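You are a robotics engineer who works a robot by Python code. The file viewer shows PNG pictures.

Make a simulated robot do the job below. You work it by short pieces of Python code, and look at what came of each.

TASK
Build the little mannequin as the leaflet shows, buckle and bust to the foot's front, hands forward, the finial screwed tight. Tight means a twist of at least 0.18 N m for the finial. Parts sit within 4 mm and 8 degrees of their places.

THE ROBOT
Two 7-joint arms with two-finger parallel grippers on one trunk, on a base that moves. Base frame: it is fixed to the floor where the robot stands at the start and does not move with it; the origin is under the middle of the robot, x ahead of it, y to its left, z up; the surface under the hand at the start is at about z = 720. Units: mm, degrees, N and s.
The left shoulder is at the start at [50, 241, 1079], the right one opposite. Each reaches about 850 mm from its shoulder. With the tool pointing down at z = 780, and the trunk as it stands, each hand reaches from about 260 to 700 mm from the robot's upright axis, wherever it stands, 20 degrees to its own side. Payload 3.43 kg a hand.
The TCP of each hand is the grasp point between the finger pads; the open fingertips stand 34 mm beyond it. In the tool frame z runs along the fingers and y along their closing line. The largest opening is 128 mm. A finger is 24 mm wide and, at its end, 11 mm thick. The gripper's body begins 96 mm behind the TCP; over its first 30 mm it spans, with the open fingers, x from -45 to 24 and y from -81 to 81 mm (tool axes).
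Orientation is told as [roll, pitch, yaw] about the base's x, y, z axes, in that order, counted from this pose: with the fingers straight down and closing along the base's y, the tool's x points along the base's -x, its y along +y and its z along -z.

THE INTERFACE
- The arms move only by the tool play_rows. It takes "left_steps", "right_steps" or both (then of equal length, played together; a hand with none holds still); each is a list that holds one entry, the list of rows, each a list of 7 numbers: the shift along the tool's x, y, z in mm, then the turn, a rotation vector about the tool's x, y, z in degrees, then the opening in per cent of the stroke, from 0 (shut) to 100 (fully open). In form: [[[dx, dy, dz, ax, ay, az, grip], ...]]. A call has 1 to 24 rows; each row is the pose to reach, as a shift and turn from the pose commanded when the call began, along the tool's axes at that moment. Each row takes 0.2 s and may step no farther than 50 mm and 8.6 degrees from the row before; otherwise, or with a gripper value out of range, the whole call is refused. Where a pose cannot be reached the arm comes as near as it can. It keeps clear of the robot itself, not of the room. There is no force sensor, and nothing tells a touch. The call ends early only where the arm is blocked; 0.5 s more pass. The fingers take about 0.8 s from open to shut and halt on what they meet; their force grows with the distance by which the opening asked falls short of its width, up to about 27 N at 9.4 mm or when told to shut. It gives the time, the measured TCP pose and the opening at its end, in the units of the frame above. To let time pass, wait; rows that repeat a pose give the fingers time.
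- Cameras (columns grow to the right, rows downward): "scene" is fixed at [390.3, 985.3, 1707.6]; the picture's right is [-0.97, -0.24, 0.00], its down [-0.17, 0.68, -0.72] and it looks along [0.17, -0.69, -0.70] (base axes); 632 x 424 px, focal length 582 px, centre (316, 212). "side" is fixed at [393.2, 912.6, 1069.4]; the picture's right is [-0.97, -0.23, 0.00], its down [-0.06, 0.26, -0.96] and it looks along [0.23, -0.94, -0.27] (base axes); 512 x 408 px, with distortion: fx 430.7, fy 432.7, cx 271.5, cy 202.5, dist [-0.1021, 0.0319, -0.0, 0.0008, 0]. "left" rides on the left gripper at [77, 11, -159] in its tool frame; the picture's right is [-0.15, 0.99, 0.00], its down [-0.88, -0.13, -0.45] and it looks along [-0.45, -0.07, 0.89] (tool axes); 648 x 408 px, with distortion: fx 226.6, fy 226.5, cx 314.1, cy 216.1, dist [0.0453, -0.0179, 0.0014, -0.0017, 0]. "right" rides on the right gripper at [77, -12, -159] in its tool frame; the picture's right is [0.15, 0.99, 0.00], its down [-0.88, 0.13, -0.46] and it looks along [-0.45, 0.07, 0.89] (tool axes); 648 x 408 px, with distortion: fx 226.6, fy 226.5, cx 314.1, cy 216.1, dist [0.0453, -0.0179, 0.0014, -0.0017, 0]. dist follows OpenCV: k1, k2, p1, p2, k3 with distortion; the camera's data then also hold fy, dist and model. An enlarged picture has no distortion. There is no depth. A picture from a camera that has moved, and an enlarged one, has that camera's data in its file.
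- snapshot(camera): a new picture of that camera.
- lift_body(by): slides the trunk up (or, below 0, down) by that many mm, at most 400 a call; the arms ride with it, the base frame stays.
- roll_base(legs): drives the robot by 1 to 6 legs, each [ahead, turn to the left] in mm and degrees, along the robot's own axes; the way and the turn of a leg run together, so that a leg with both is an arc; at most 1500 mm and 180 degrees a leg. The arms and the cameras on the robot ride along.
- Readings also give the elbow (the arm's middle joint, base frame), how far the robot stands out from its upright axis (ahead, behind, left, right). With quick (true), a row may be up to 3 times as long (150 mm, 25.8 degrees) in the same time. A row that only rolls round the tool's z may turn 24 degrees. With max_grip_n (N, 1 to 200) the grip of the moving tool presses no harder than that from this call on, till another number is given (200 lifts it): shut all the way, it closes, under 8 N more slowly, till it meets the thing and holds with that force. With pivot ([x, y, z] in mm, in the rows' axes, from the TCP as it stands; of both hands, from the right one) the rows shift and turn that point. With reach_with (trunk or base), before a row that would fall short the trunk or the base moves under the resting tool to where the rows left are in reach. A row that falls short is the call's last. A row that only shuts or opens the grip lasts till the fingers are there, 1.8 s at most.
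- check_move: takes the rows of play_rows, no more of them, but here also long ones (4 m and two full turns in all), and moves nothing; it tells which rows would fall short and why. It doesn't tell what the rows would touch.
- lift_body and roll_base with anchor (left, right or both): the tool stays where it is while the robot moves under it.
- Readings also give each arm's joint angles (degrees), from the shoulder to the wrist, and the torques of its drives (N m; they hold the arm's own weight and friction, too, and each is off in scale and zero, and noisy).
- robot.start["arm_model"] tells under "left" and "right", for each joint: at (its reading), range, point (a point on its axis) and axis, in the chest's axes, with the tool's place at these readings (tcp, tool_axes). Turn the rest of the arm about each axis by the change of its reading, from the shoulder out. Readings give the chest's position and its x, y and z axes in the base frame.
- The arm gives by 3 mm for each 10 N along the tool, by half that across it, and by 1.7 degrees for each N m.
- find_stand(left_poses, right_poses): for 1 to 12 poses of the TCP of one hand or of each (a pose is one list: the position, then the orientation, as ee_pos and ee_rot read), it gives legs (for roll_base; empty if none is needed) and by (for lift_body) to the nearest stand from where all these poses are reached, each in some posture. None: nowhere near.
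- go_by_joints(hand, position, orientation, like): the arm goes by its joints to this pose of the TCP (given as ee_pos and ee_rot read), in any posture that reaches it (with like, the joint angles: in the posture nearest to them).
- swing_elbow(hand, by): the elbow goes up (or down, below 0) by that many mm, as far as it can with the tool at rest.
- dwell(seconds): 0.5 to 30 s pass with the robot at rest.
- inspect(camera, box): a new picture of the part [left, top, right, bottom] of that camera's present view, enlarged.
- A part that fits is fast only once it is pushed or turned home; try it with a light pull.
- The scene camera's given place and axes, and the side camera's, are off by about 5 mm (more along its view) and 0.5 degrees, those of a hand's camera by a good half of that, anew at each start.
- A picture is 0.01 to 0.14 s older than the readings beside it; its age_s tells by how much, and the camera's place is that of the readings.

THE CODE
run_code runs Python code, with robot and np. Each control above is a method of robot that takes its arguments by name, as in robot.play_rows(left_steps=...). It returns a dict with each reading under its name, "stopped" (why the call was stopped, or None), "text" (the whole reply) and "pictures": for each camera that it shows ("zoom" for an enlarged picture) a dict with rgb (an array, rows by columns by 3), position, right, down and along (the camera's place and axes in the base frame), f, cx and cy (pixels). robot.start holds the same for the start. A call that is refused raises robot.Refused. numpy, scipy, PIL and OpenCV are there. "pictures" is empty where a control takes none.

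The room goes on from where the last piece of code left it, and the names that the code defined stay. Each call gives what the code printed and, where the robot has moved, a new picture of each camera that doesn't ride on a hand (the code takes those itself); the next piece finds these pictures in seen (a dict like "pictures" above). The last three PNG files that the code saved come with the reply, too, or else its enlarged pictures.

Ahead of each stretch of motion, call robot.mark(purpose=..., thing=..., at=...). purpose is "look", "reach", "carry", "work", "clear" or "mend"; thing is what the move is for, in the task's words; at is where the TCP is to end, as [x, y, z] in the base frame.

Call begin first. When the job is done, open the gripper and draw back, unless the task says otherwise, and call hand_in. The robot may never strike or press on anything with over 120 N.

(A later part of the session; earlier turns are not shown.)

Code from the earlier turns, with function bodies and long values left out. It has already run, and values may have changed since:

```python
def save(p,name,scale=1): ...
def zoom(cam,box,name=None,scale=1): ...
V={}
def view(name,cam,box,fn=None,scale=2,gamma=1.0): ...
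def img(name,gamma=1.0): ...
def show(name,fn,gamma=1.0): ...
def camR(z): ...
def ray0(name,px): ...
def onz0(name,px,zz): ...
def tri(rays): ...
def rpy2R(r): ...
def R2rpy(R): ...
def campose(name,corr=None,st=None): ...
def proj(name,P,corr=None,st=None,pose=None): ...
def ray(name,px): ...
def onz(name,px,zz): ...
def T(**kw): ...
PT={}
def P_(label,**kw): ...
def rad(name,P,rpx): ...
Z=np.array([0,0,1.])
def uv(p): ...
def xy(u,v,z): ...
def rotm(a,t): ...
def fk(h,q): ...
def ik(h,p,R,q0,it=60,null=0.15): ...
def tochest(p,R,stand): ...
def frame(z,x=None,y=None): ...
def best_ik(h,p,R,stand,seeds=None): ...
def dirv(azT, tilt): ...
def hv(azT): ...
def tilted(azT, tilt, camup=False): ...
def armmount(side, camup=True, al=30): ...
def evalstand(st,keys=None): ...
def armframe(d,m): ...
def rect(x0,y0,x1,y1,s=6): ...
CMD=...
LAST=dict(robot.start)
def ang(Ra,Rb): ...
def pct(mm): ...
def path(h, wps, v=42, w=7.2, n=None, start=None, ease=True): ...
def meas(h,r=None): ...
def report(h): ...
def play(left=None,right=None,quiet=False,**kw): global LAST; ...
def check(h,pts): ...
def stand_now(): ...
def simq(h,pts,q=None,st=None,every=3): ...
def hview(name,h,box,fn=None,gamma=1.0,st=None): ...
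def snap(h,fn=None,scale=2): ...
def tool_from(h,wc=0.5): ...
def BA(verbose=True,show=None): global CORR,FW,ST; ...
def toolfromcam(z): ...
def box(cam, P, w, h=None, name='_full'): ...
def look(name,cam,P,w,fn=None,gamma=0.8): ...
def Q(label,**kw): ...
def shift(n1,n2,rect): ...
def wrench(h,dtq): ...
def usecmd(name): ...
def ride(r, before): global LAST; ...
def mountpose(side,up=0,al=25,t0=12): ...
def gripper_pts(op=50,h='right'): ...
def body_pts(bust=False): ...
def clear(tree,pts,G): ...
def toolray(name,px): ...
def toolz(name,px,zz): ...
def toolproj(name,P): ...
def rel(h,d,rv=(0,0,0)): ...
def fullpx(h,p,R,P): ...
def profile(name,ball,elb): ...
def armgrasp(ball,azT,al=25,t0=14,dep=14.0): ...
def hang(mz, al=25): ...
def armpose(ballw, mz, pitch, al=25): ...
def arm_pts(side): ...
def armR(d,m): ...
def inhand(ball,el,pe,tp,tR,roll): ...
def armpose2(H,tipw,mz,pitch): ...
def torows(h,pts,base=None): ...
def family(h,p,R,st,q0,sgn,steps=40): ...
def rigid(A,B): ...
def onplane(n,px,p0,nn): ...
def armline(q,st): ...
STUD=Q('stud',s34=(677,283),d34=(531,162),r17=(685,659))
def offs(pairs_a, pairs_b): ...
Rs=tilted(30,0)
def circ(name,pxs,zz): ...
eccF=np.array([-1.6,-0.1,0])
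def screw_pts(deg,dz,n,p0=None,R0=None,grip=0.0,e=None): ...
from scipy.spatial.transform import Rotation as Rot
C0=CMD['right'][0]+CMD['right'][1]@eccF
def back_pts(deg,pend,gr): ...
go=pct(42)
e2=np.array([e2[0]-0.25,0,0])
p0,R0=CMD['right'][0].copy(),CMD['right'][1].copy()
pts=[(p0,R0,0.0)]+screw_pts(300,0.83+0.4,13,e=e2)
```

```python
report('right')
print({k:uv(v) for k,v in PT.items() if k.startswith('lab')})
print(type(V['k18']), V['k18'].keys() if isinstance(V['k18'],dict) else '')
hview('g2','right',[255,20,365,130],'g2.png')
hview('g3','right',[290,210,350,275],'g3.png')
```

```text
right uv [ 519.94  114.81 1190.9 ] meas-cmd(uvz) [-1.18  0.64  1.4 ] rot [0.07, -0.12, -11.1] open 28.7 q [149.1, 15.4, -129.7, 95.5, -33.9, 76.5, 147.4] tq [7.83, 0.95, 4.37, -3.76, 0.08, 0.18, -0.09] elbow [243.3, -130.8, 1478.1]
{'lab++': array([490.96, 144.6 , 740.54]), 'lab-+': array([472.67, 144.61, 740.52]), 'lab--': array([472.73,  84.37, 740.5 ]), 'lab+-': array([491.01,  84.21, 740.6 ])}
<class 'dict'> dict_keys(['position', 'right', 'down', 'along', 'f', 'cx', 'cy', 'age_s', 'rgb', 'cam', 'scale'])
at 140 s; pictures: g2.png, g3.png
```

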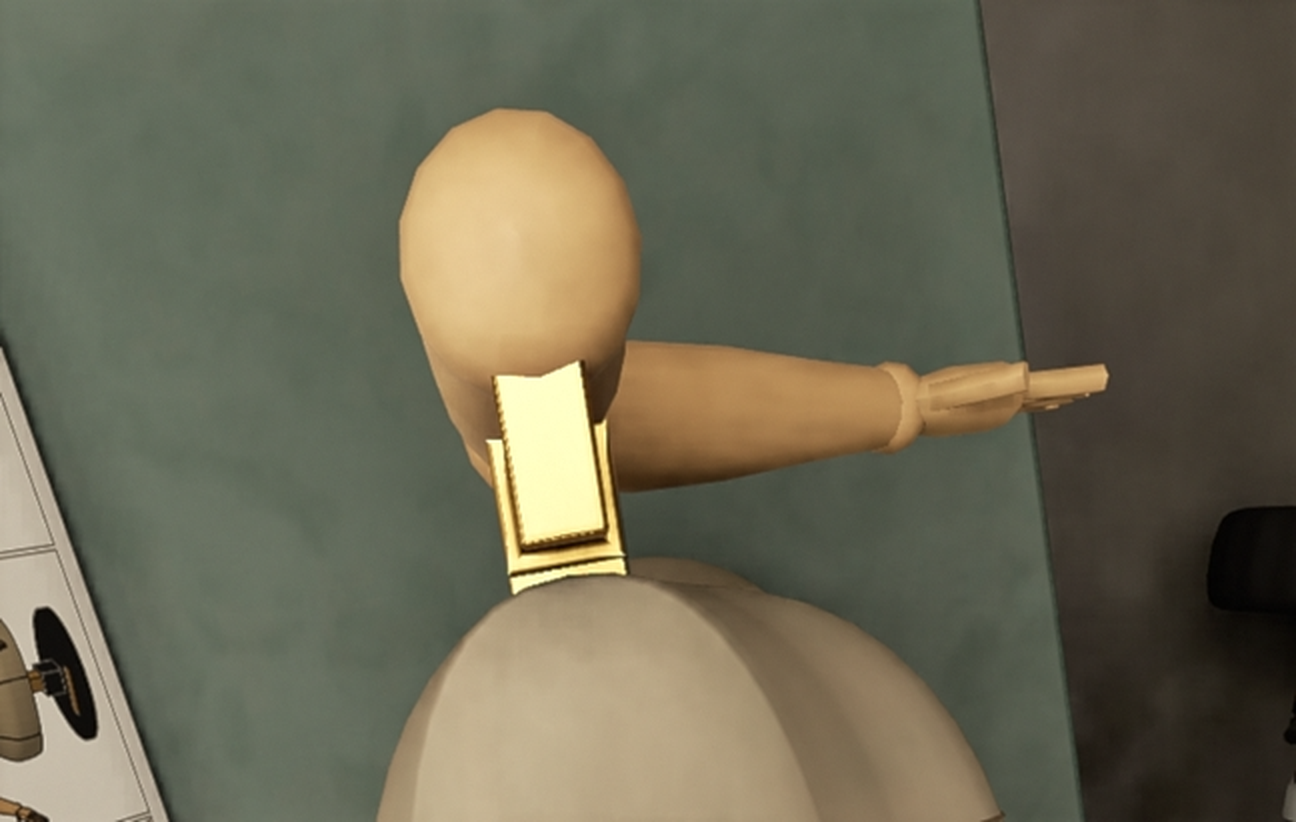

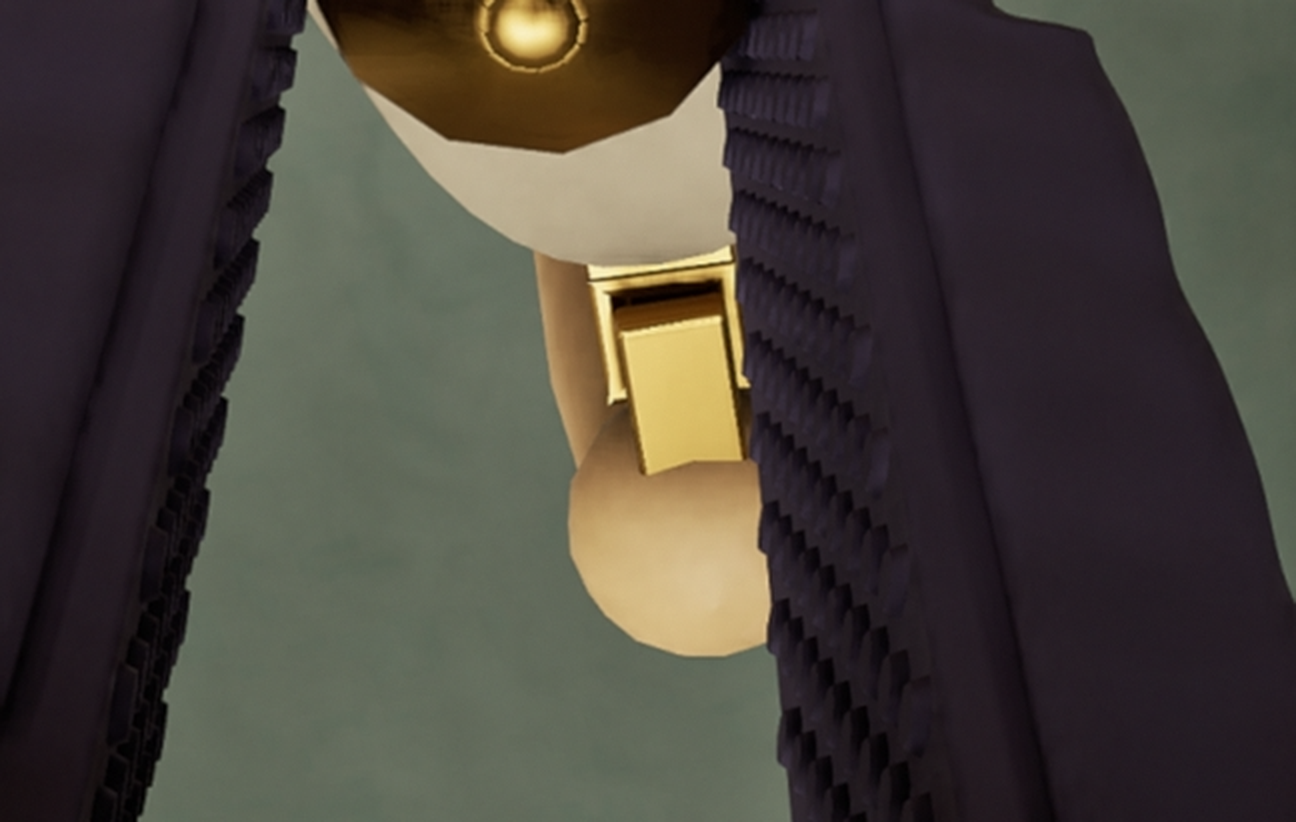

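```python
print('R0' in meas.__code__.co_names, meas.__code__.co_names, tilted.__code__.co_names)
R0=np.diag([-1.,1.,-1.])
report('right'); print(np.abs(tilted(30,0)-Rs).max())
sr=onz('g2',(568,563),1083.7); sl=onz('g3',(661,272),1083.7)
d=uv(sl)-uv(sr); print(uv(sr),uv(sl),'bust yaw',np.degrees(np.arctan2(d[1],d[0]))-90)
t1=onz('g2',(979,0),720); t2=onz('g2',(1081,820),720); d=uv(t2)-uv(t1); print('table edge yaw',np.degrees(np.arctan2(d[1],d[0]))-90)
import cv2
def prof(n,x0,x1,y0,y1):
    im=cv2.resize(V[n]['rgb'],None,fx=2,fy=2,interpolation=cv2.INTER_CUBIC).astype(float)
    return im[y0:y1,x0:x1].mean(axis=(1,2))
def ring(n,xc):
    pr=prof(n,xc-60,xc-20,370,430); k=pr.argmax(); w=np.clip(pr-np.median(pr)-0.4*(pr.max()-np.median(pr)),0,None)
    return 370+(w*np.arange(len(w))).sum()/w.sum()
for n,xc in (('k14',498),('k15',494),('k18',513)): print(n,ring(n,xc))
print('scale', np.linalg.norm(proj('k18',STUD)-proj('k18',STUD-Z*10))/10)
```

```text
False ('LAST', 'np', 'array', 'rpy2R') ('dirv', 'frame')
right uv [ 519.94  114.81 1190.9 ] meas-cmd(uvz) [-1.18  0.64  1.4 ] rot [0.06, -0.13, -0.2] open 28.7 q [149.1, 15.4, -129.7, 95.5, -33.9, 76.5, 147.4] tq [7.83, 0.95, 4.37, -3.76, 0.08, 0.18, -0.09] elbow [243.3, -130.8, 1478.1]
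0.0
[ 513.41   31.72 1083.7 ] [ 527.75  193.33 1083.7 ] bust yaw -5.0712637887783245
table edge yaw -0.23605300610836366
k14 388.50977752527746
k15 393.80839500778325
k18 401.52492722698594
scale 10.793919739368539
at 140 s; pictures: none, as the robot has not moved
```

```python
C1=CMD['right'][0]+CMD['right'][1]@e2
print('axis cmd',uv(C1))
pts=back_pts(240,C1+Z*0.3,go)
play(right=pts)
hview('k20','right',[280,150,340,230],'k20.png')
look('k21','side',STUD+Z*3,45,'k21.png')
```

```text
axis cmd [ 520.42  112.44 1189.5 ]
right uv [ 519.99  113.45 1190.8 ] meas-cmd(uvz) [-0.44  1.01  1.  ] rot [0.17, 0.26, 0.3] open 41.9 q [116.6, 26.0, -86.7, 95.3, -64.1, 102.1, -71.8] tq [9.12, 0.29, 7.32, -2.19, -0.08, -0.05, -0.1] elbow [285.6, -225.7, 1355.8]
clock 143.5 chest [244.7, 246.1, 1226.4]
at 143 s; pictures: scene, side, k20.png, k21.png
```

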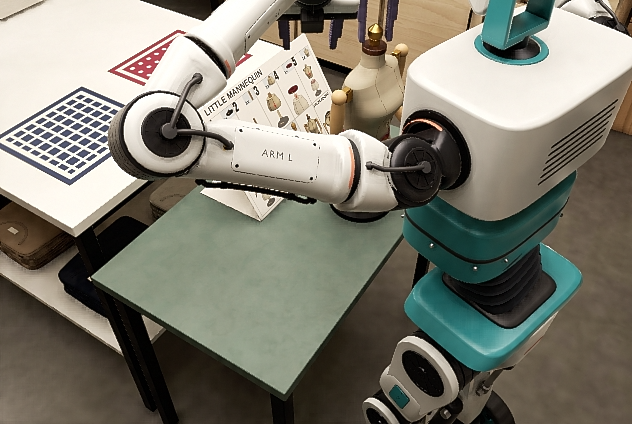

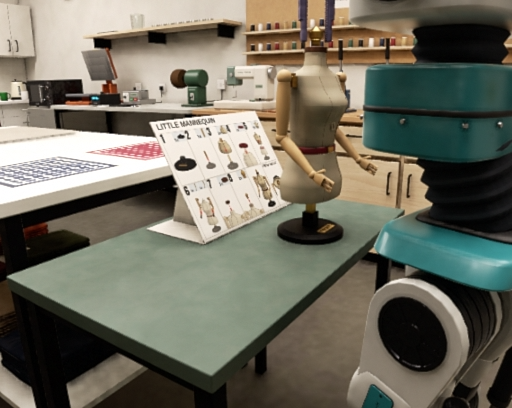

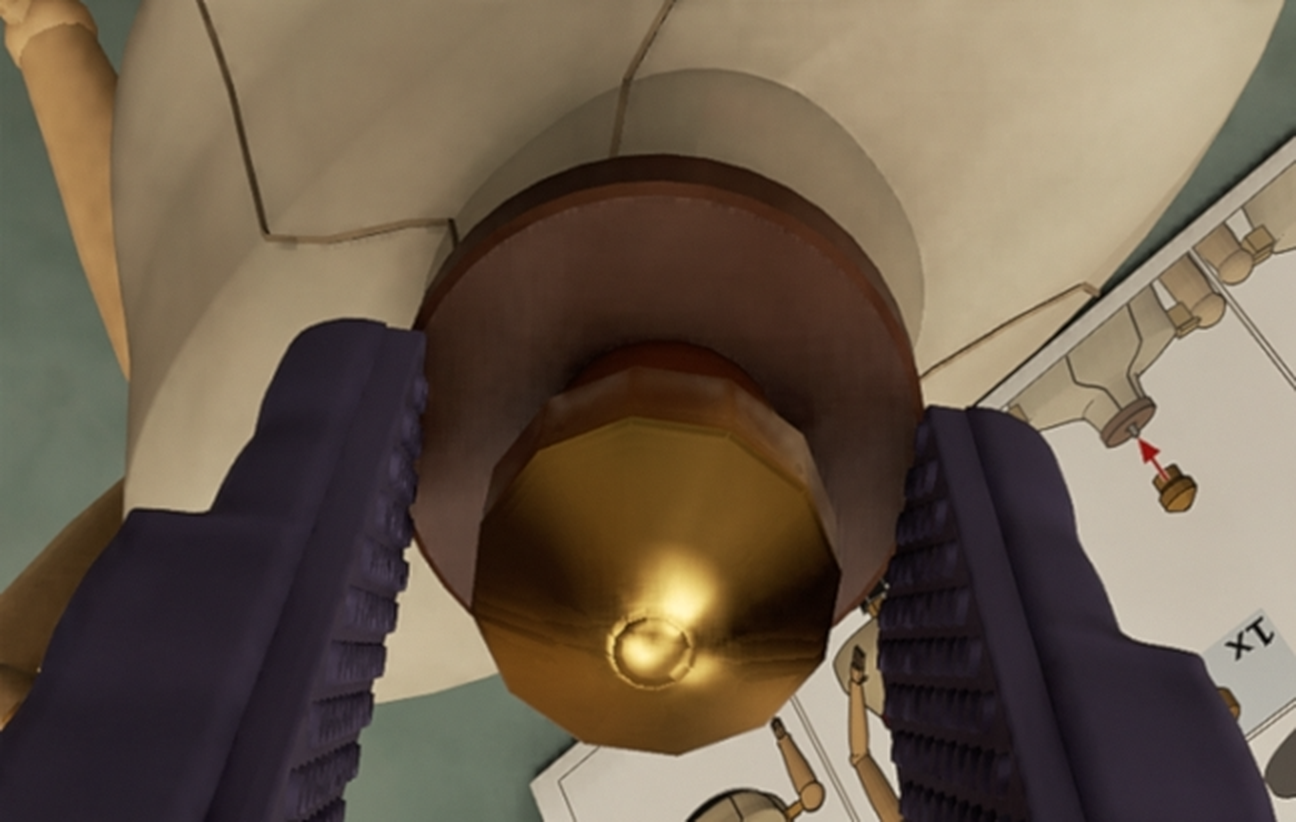

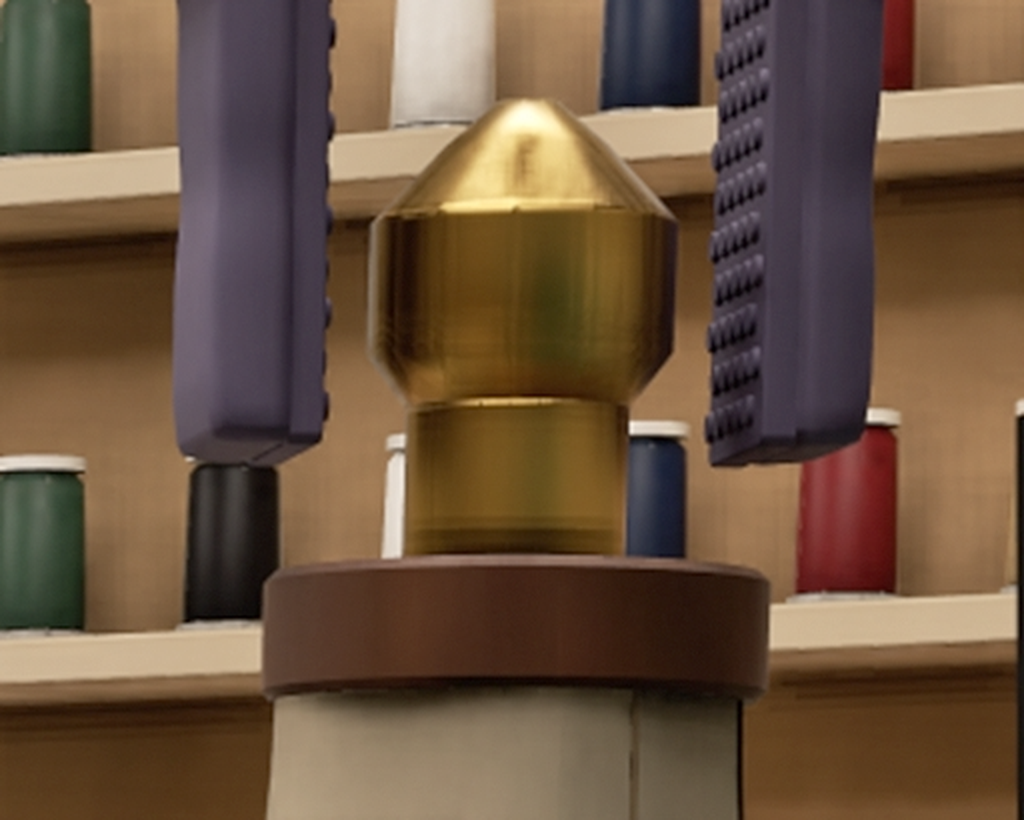

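```python
e3=toolz('k20',(651,651),1.0); print('axis in tool',e3)
e3=np.array([e3[0]-0.25,0,0])
pts=[(CMD['right'][0].copy(),CMD['right'][1].copy(),0.0)]+screw_pts(240,0.67+0.3,11,e=e3)
play(right=pts)
look('k22','side',STUD+Z*3,45,'k22.png')
look('f4','side',xy(523.9,114.3,740),95)
look('g4','side',xy(523.9,114.3,785),35,'g4.png')
look('k23','scene',STUD-Z*5,35,'k23.png')
cs=shift('k13','k22',(240,570,780,720))
print('cap shift',cs,'label',shift('f0','f4',(570,385,780,495)),'ring',ring('k22',int(502+cs[0])))
```

```text
axis in tool [ 0.84 -0.32  1.  ]
right uv [ 518.69  113.85 1190.4 ] meas-cmd(uvz) [-1.59  0.4   1.57] rot [0.09, -0.04, -0.2] open 28.6 q [148.3, 16.5, -128.4, 95.7, -35.1, 77.2, 148.3] tq [8.22, 1.31, 4.78, -3.43, 0.03, 0.18, -0.08] elbow [241.3, -135.7, 1474.0]
clock 146.6 chest [243.7, 245.4, 1225.5]
cap shift [12.39, -0.37, 0.98] label [-0.05, 0.0, 1.0] ring 408.5816994793362
at 147 s; pictures: scene, side, k22.png, g4.png, k23.png
```

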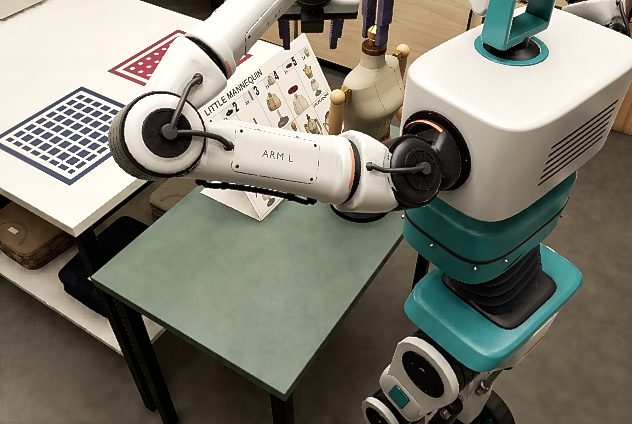

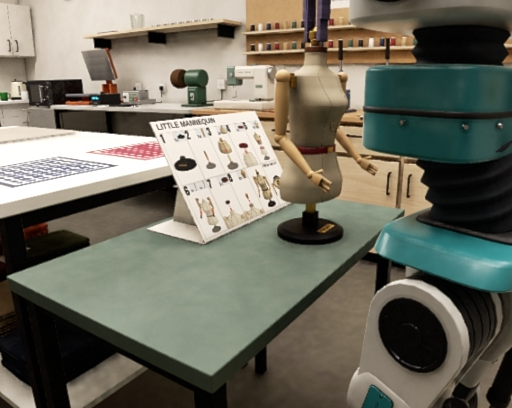

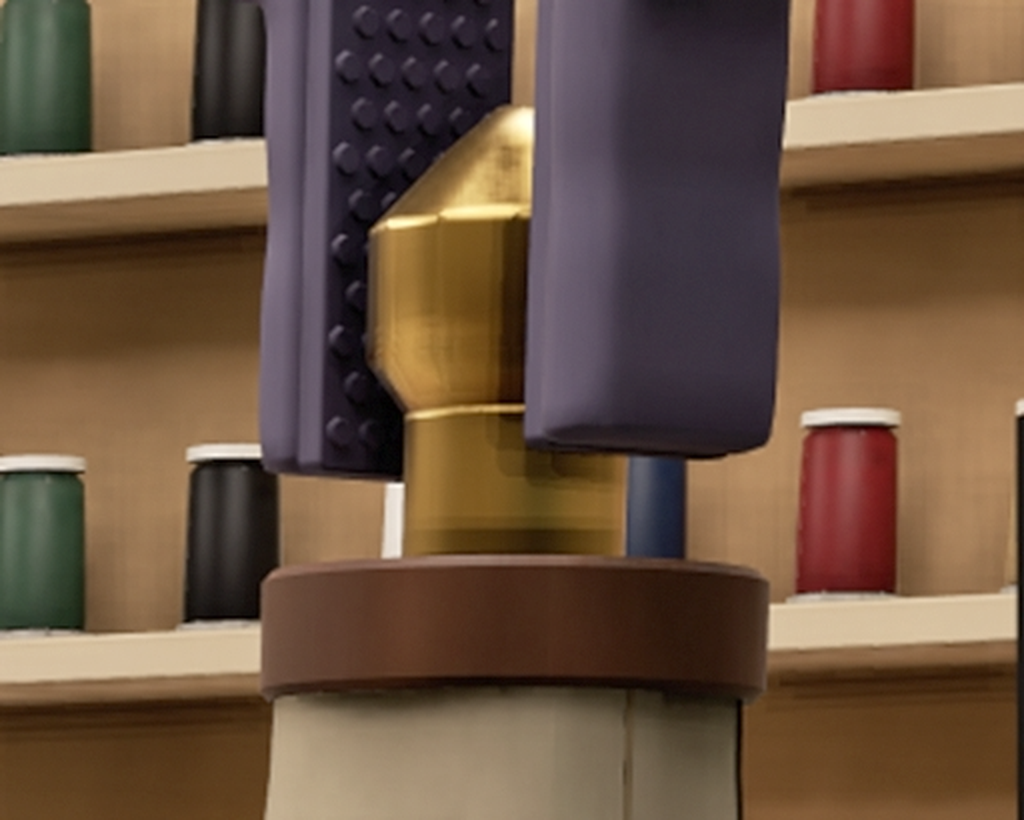

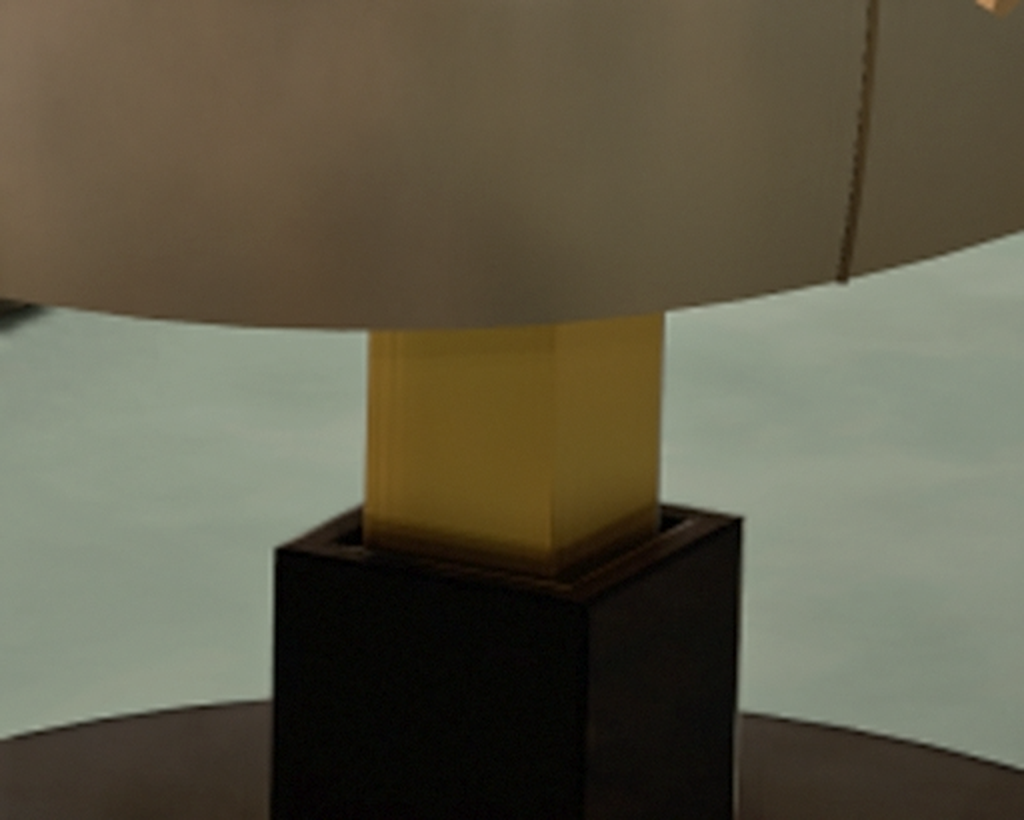

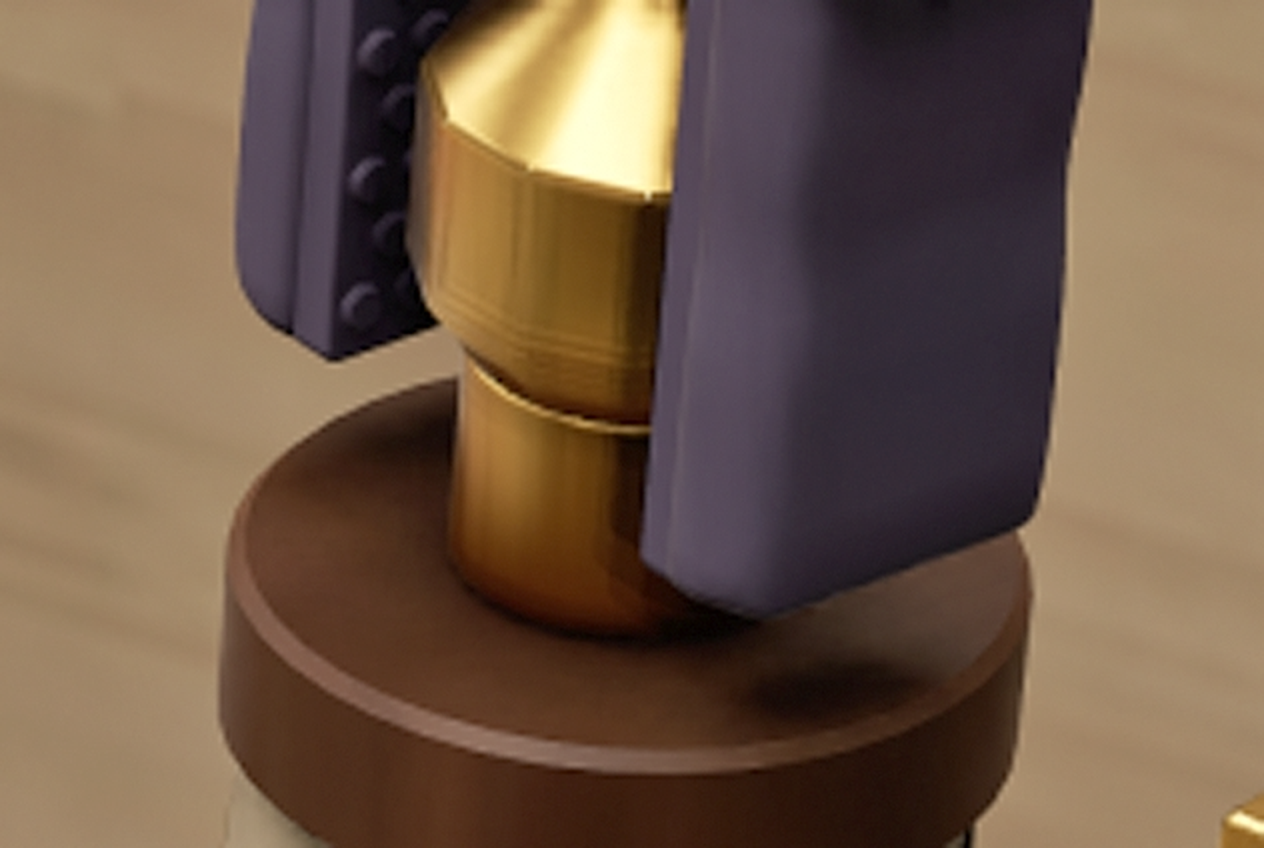

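```python
C2=CMD['right'][0]+CMD['right'][1]@e3
print('axis cmd',uv(C2))
play(right=back_pts(300,C2+Z*0.3,go))
hview('k24','right',[280,150,340,230],'k24.png')
look('k25','side',STUD+Z*3,45,'k25.png')
snap('right','rt.png')
```

```text
axis cmd [ 520.06  112.9  1188.83]
right uv [ 518.34  113.31 1189.5 ] meas-cmd(uvz) [-1.72  0.41  0.37] rot [0.0, 0.0, -0.1] open 41.7 q [116.1, 26.0, -86.1, 95.8, -64.7, 102.3, -131.0] tq [8.95, 0.75, 8.05, -2.28, 0.04, -0.05, -0.1] elbow [288.1, -229.1, 1353.9]
clock 150.2 chest [245.4, 245.9, 1226.1]
at 150 s; pictures: scene, side, k24.png, k25.png, rt.png
```

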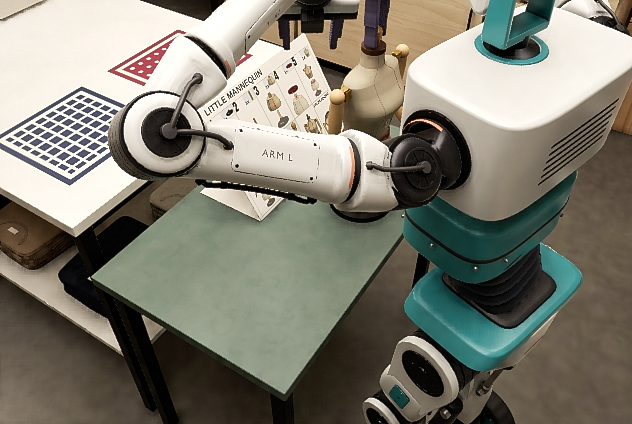

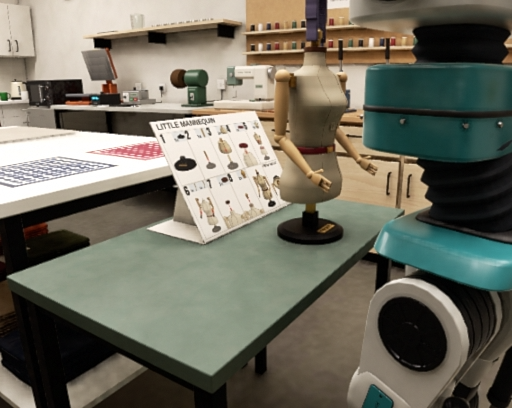

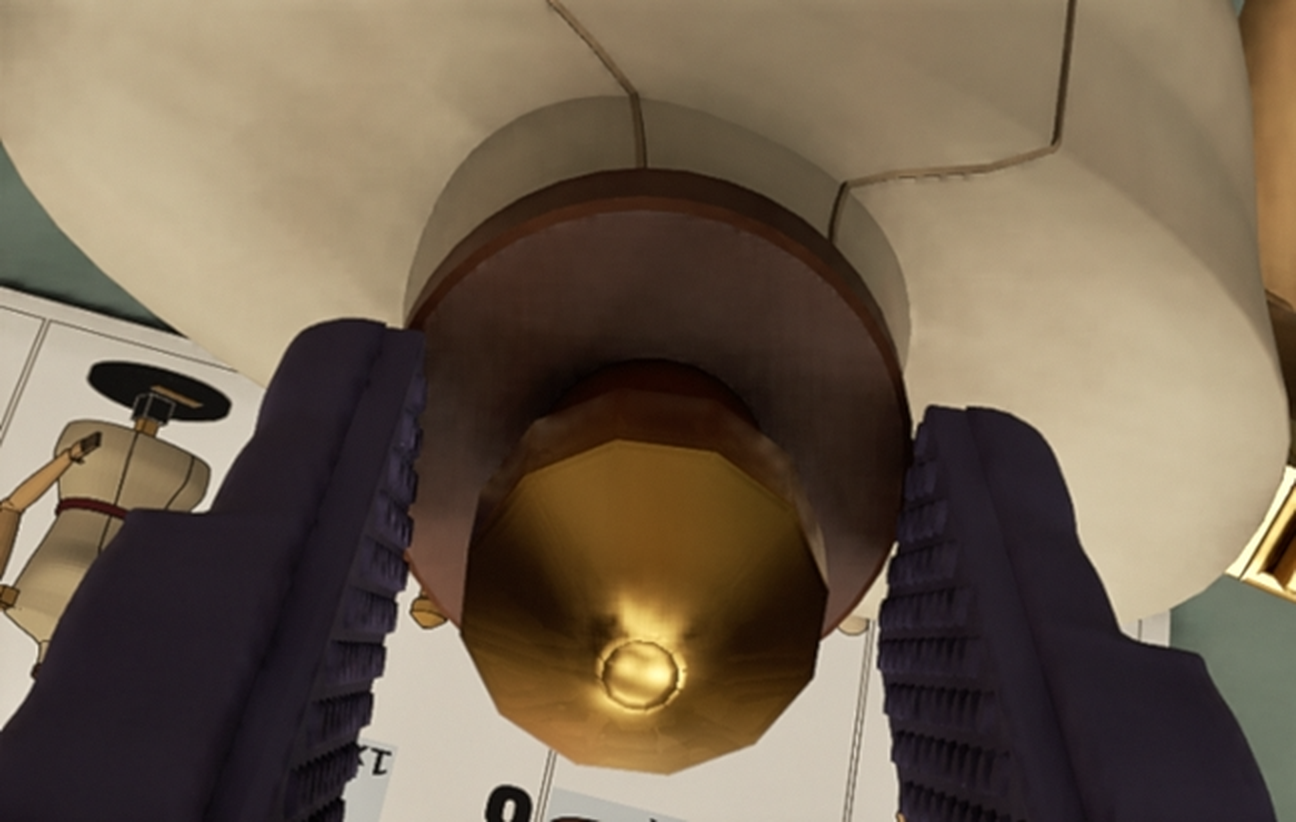

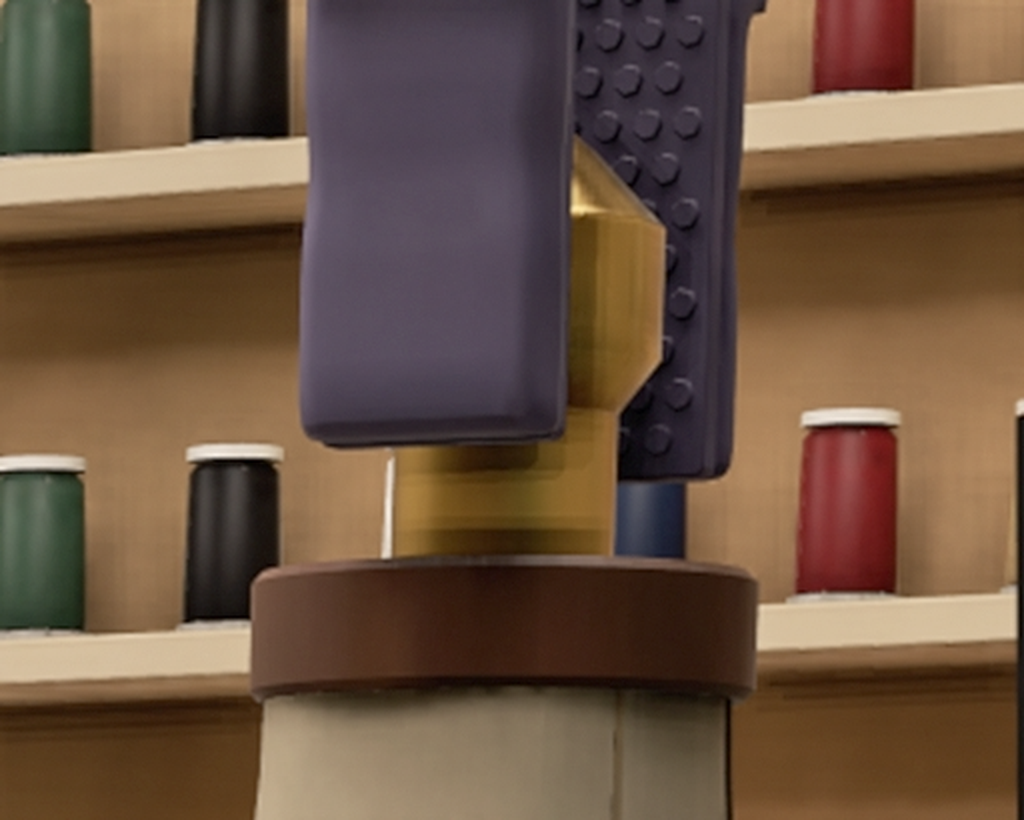

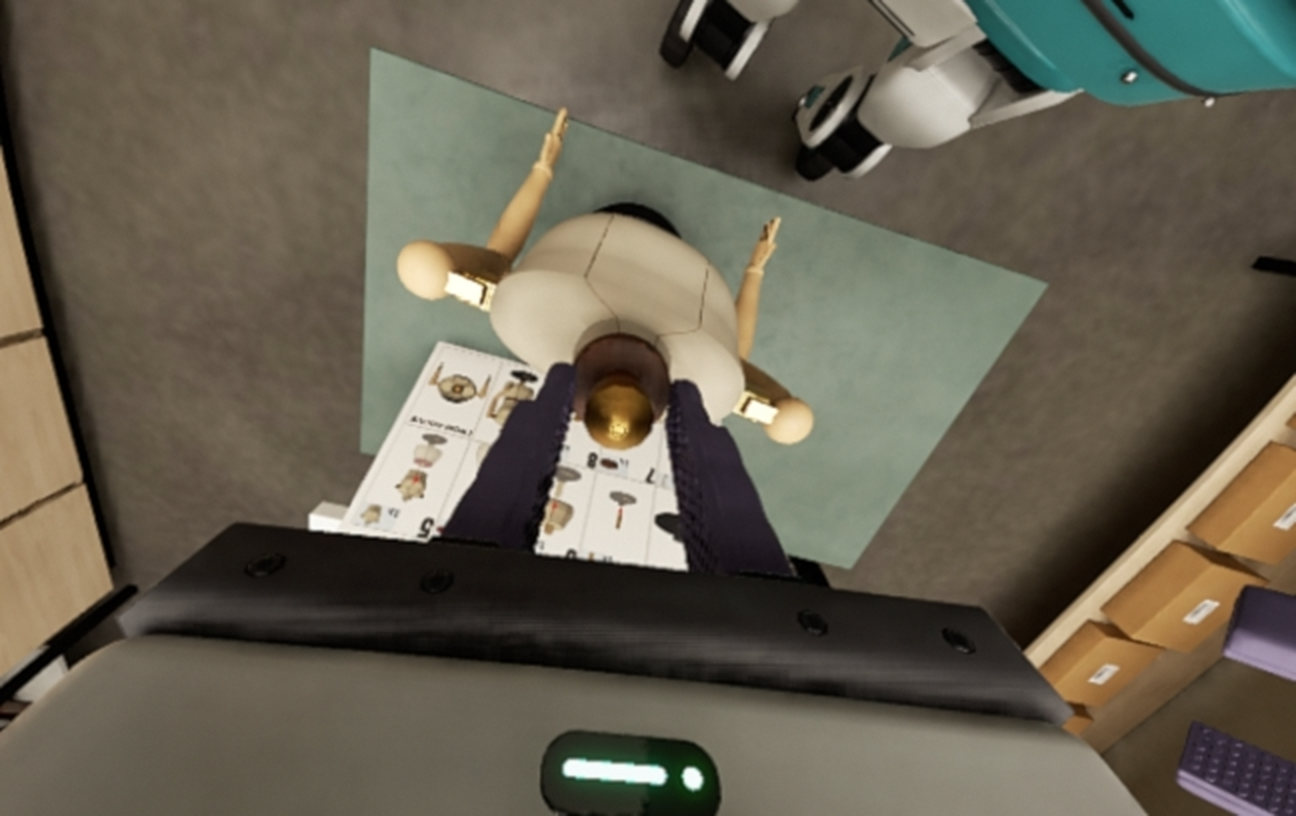

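```python
e4=toolz('k24',(641,675),1.0); print('axis in tool',e4)
e4=np.array([e4[0]-0.25,0,0])
PH=xy(425,235,880)
look('h0','side',PH,70,'h0.png')
look('f5','side',xy(523.9,114.3,740),95)
cnt=[0]; tot=[0.0]
def status():
    cnt[0]+=1; k=cnt[0]
    look('hh%d'%k,'side',PH,70,'hh.png'); look('ff%d'%k,'side',xy(523.9,114.3,740),95); look('kk%d'%k,'side',STUD+Z*3,45,'kk.png')
    cs=shift('k13','kk%d'%k,(240,570,780,720))
    print('turn',tot[0],'tq7',LAST['right_joint torques'][6],'label',shift('f0','ff%d'%k,(570,385,780,495)),'cap',cs,'ring %.1f'%ring('kk%d'%k,int(502+cs[0])))
    return k
pts=[(CMD['right'][0].copy(),CMD['right'][1].copy(),0.0)]+screw_pts(200,0.55+0.3,9,e=e4)
play(right=pts); tot[0]+=200
status()
```

```text
axis in tool [-1.28 -0.79  1.  ]
right uv [ 522.26  113.91 1189.2 ] meas-cmd(uvz) [-0.82  1.11  0.92] rot [0.31, 0.03, -0.2] open 28.9 q [141.0, 20.8, -118.8, 95.1, -43.4, 82.5, 54.3] tq [7.89, 0.81, 4.48, -2.62, 0.08, 0.0, -0.07] elbow [248.0, -169.6, 1448.6]
clock 153.0 chest [244.5, 246.0, 1225.9]
turn 200.0 tq7 -0.07 label [-0.07, 0.01, 1.0] cap [3.83, -0.26, 0.98] ring 395.4
at 153 s; pictures: scene, side, h0.png, hh.png, kk.png
```

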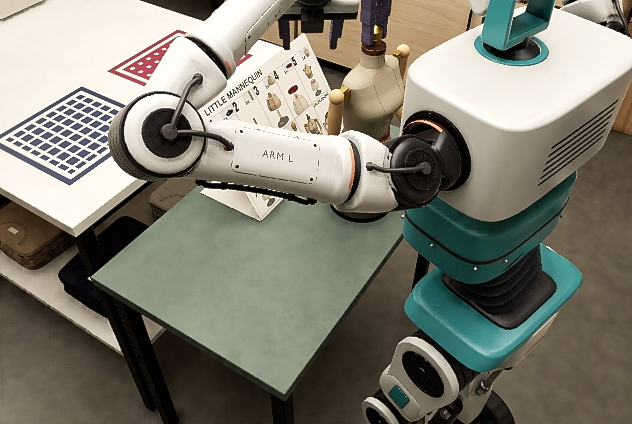

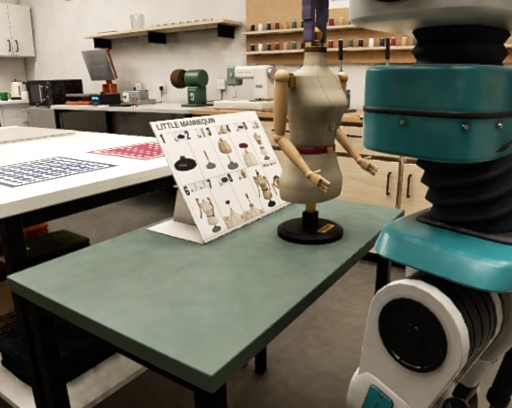

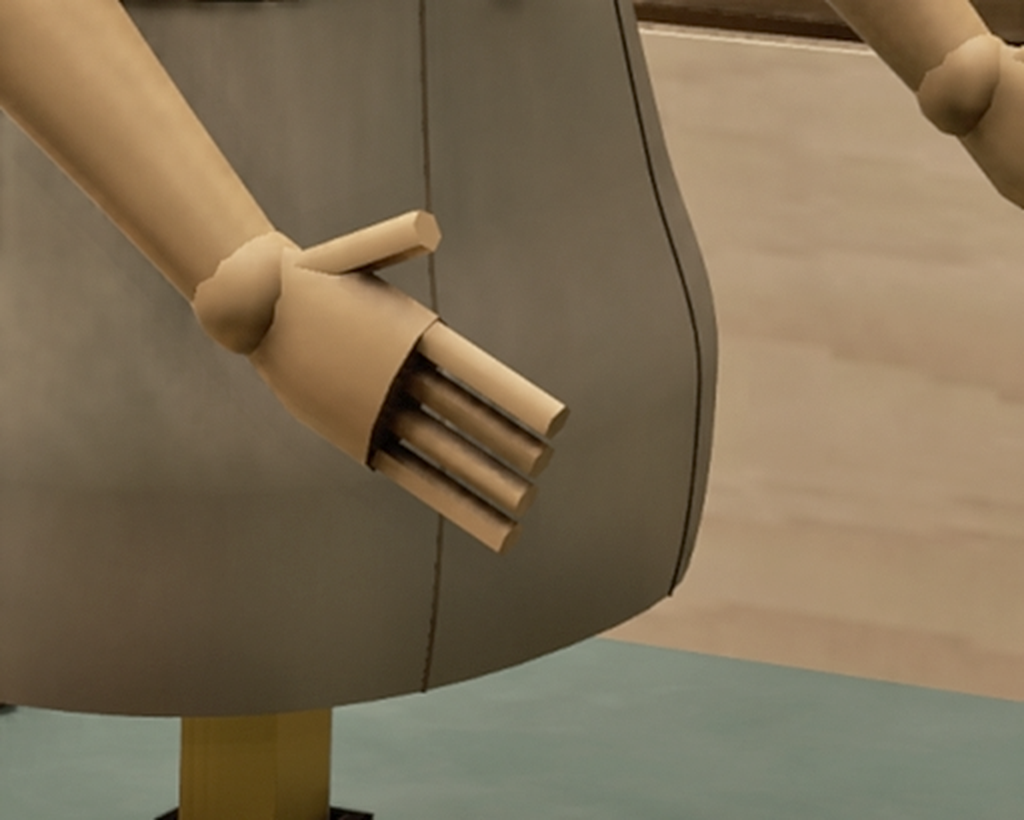

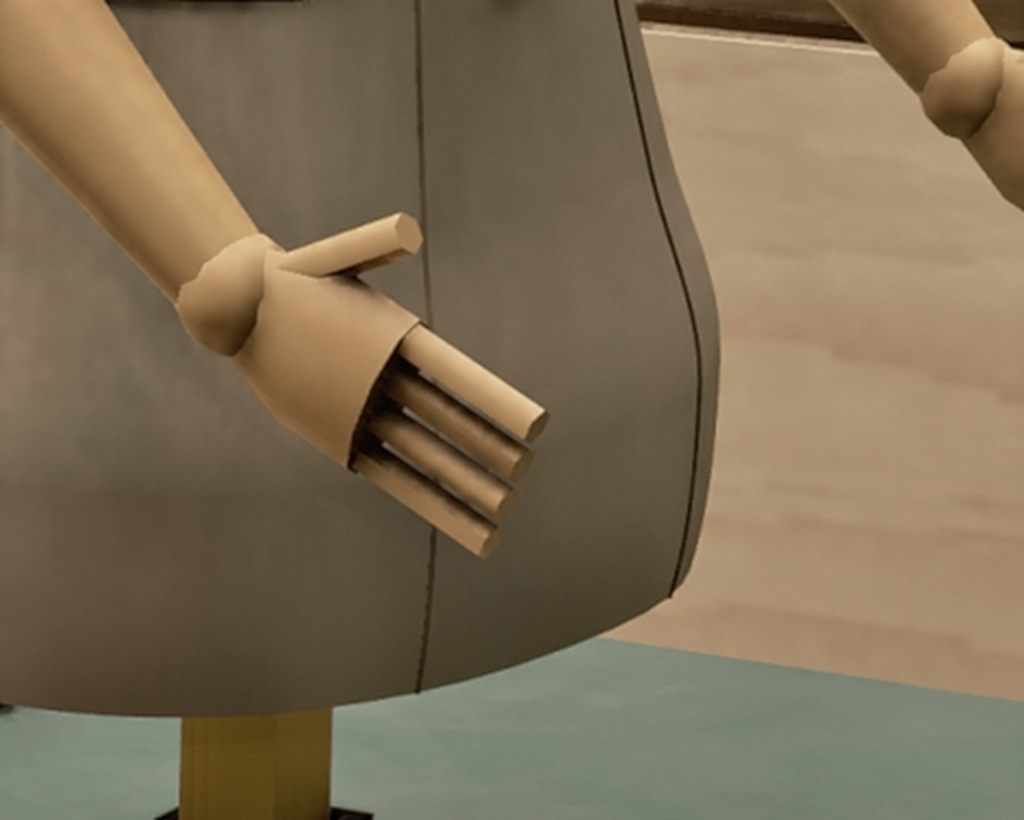

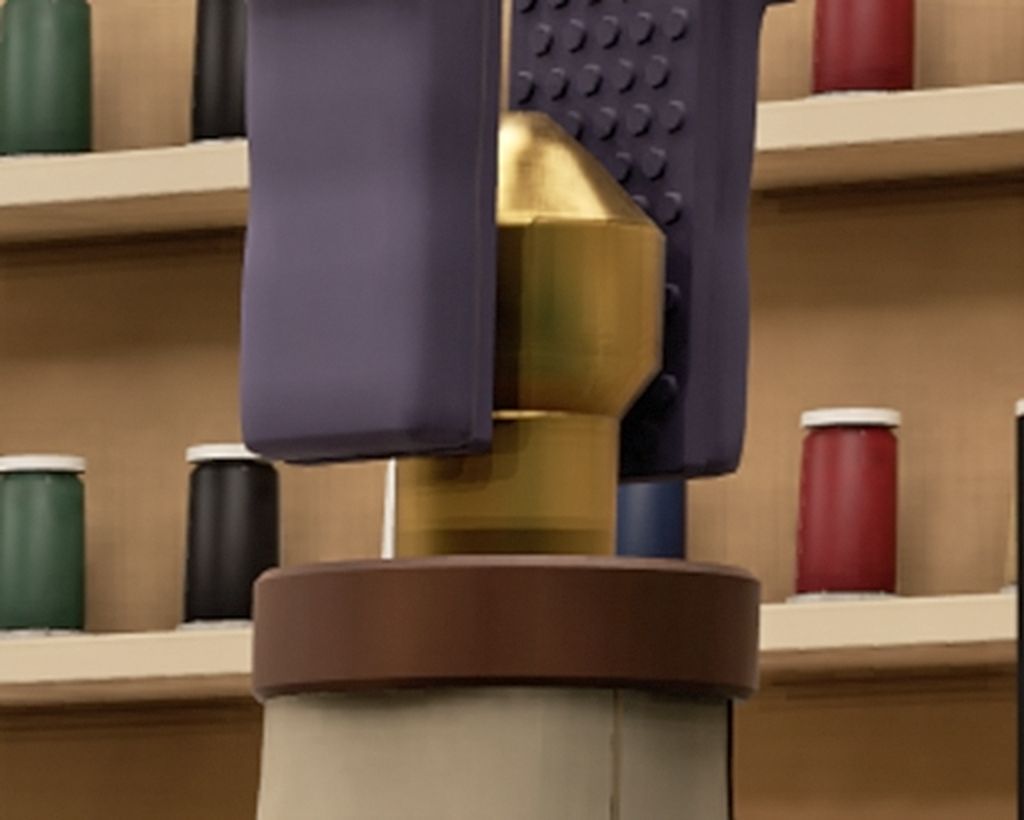

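```python
HR=(330,200,560,560)
def step(deg,n=1):
    play(right=screw_pts(deg,deg/360,n,e=e4)); tot[0]+=deg
    k=status()
    hs=shift('hh%d'%(k-1),'hh%d'%k,HR); ls=shift('ff%d'%(k-1),'ff%d'%k,(570,385,780,495))
    print('  hand',hs,'label',ls)
    return LAST['right_joint torques'][6],hs,ls
for i in range(5):
    tq,hs,ls=step(20)
    if abs(tq+0.075)>0.09 or abs(hs[0])>12 or hs[2]<0.7 or abs(ls[0])>1: break
```

```text
right uv [ 522.24  112.42 1189.3 ] meas-cmd(uvz) [-0.64  0.12  1.07] rot [0.17, -0.11, -0.2] open 28.9 q [144.5, 18.8, -123.7, 95.2, -39.5, 79.7, 71.4] tq [8.47, 0.4, 4.67, -3.24, -0.46, -0.04, -0.01] elbow [247.2, -152.2, 1464.1]
clock 153.8 chest [244.3, 244.4, 1226.5]
turn 220.0 tq7 -0.01 label [-0.05, 0.0, 1.0] cap [1.54, -0.13, 0.98] ring 389.7
  hand [-8.73, -1.39, 0.99] label [0.02, -0.0, 1.0]
right uv [ 522.46  112.39 1189.3 ] meas-cmd(uvz) [-0.06  0.49  1.13] rot [0.34, -0.11, 0.2] open 28.9 q [145.4, 18.4, -125.0, 95.3, -38.5, 79.0, 90.1] tq [8.3, 0.93, 4.65, -3.69, 0.1, 0.03, 0.09] elbow [243.8, -151.3, 1465.3]
clock 154.4 chest [244.3, 244.7, 1226.3]
turn 240.0 tq7 0.09 label [-0.06, 0.0, 0.99] cap [1.08, -0.04, 0.97] ring 416.2
  hand [-61.64, 0.47, 0.96] label [-0.01, 0.0, 1.0]
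at 154 s; pictures: scene, side, hh.png, kk.png
```

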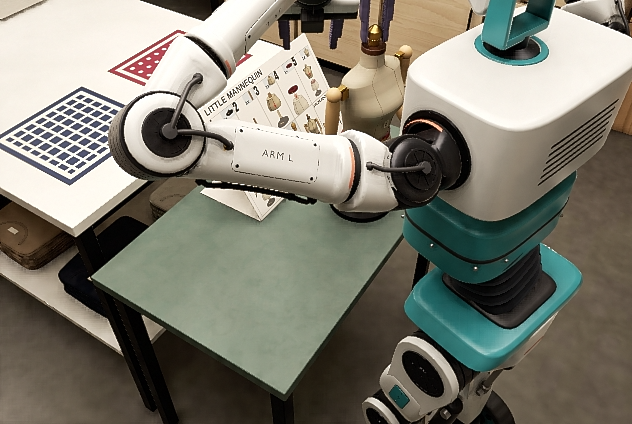

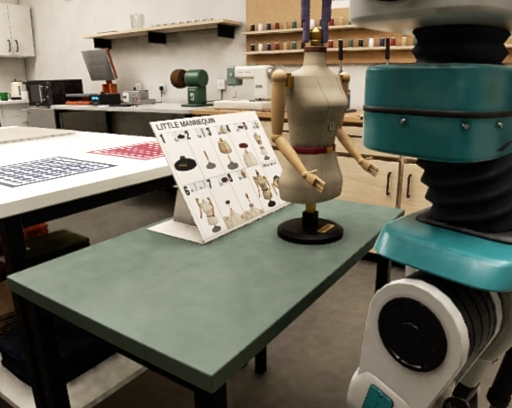

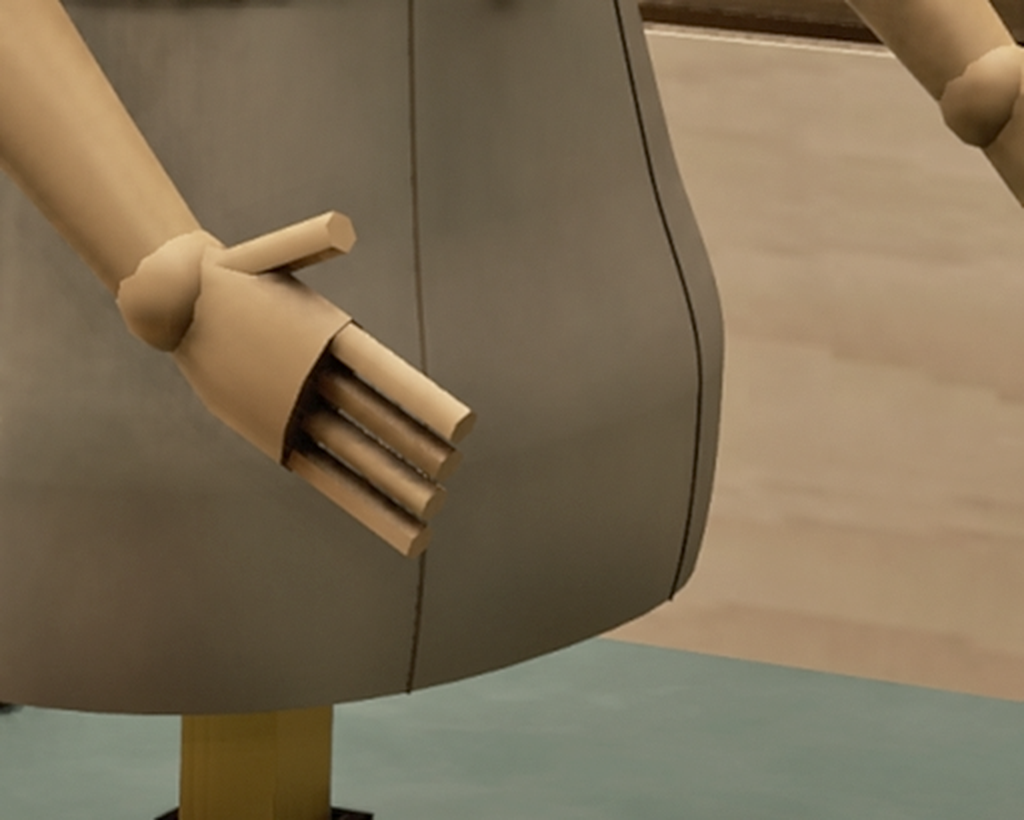

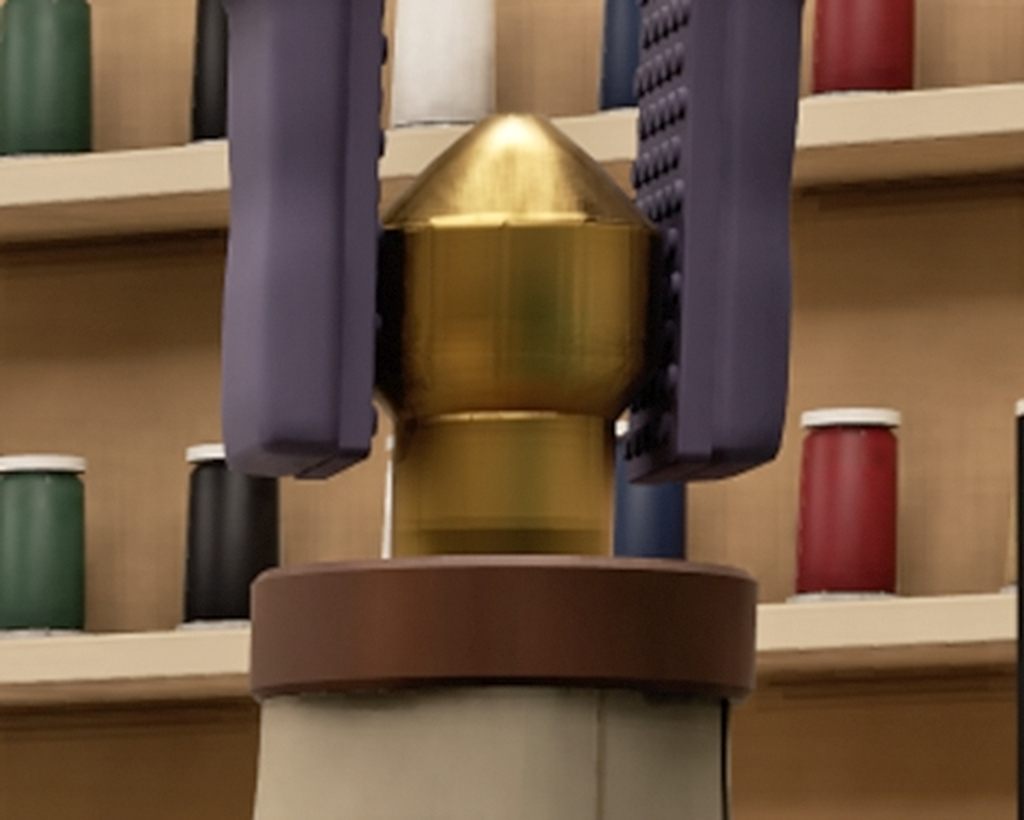

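```python
HR=(230,200,480,560)
print(step(10))
print([robot.snapshot(camera='side').get('right_joint torques') for i in range(3)])
```

```text
right uv [ 522.71  112.59 1189.3 ] meas-cmd(uvz) [0.41 0.82 1.16] rot [0.27, -0.08, 0.4] open 28.9 q [145.5, 18.1, -125.2, 95.0, -38.2, 79.1, 99.6] tq [7.92, 0.74, 4.89, -3.75, 0.06, 0.09, 0.19] elbow [245.4, -148.2, 1463.3]
clock 155.0 chest [243.9, 246.2, 1224.6]
turn 250.0 tq7 0.19 label [-0.04, 0.01, 1.0] cap [-2.08, 0.09, 0.97] ring 416.8
  hand [-8.28, -2.16, 0.99] label [0.02, 0.01, 1.0]
(0.19, [-8.28, -2.16, 0.99], [0.02, 0.01, 1.0])
[None, None, None]
at 155 s; pictures: scene, side, hh.png, kk.png
```

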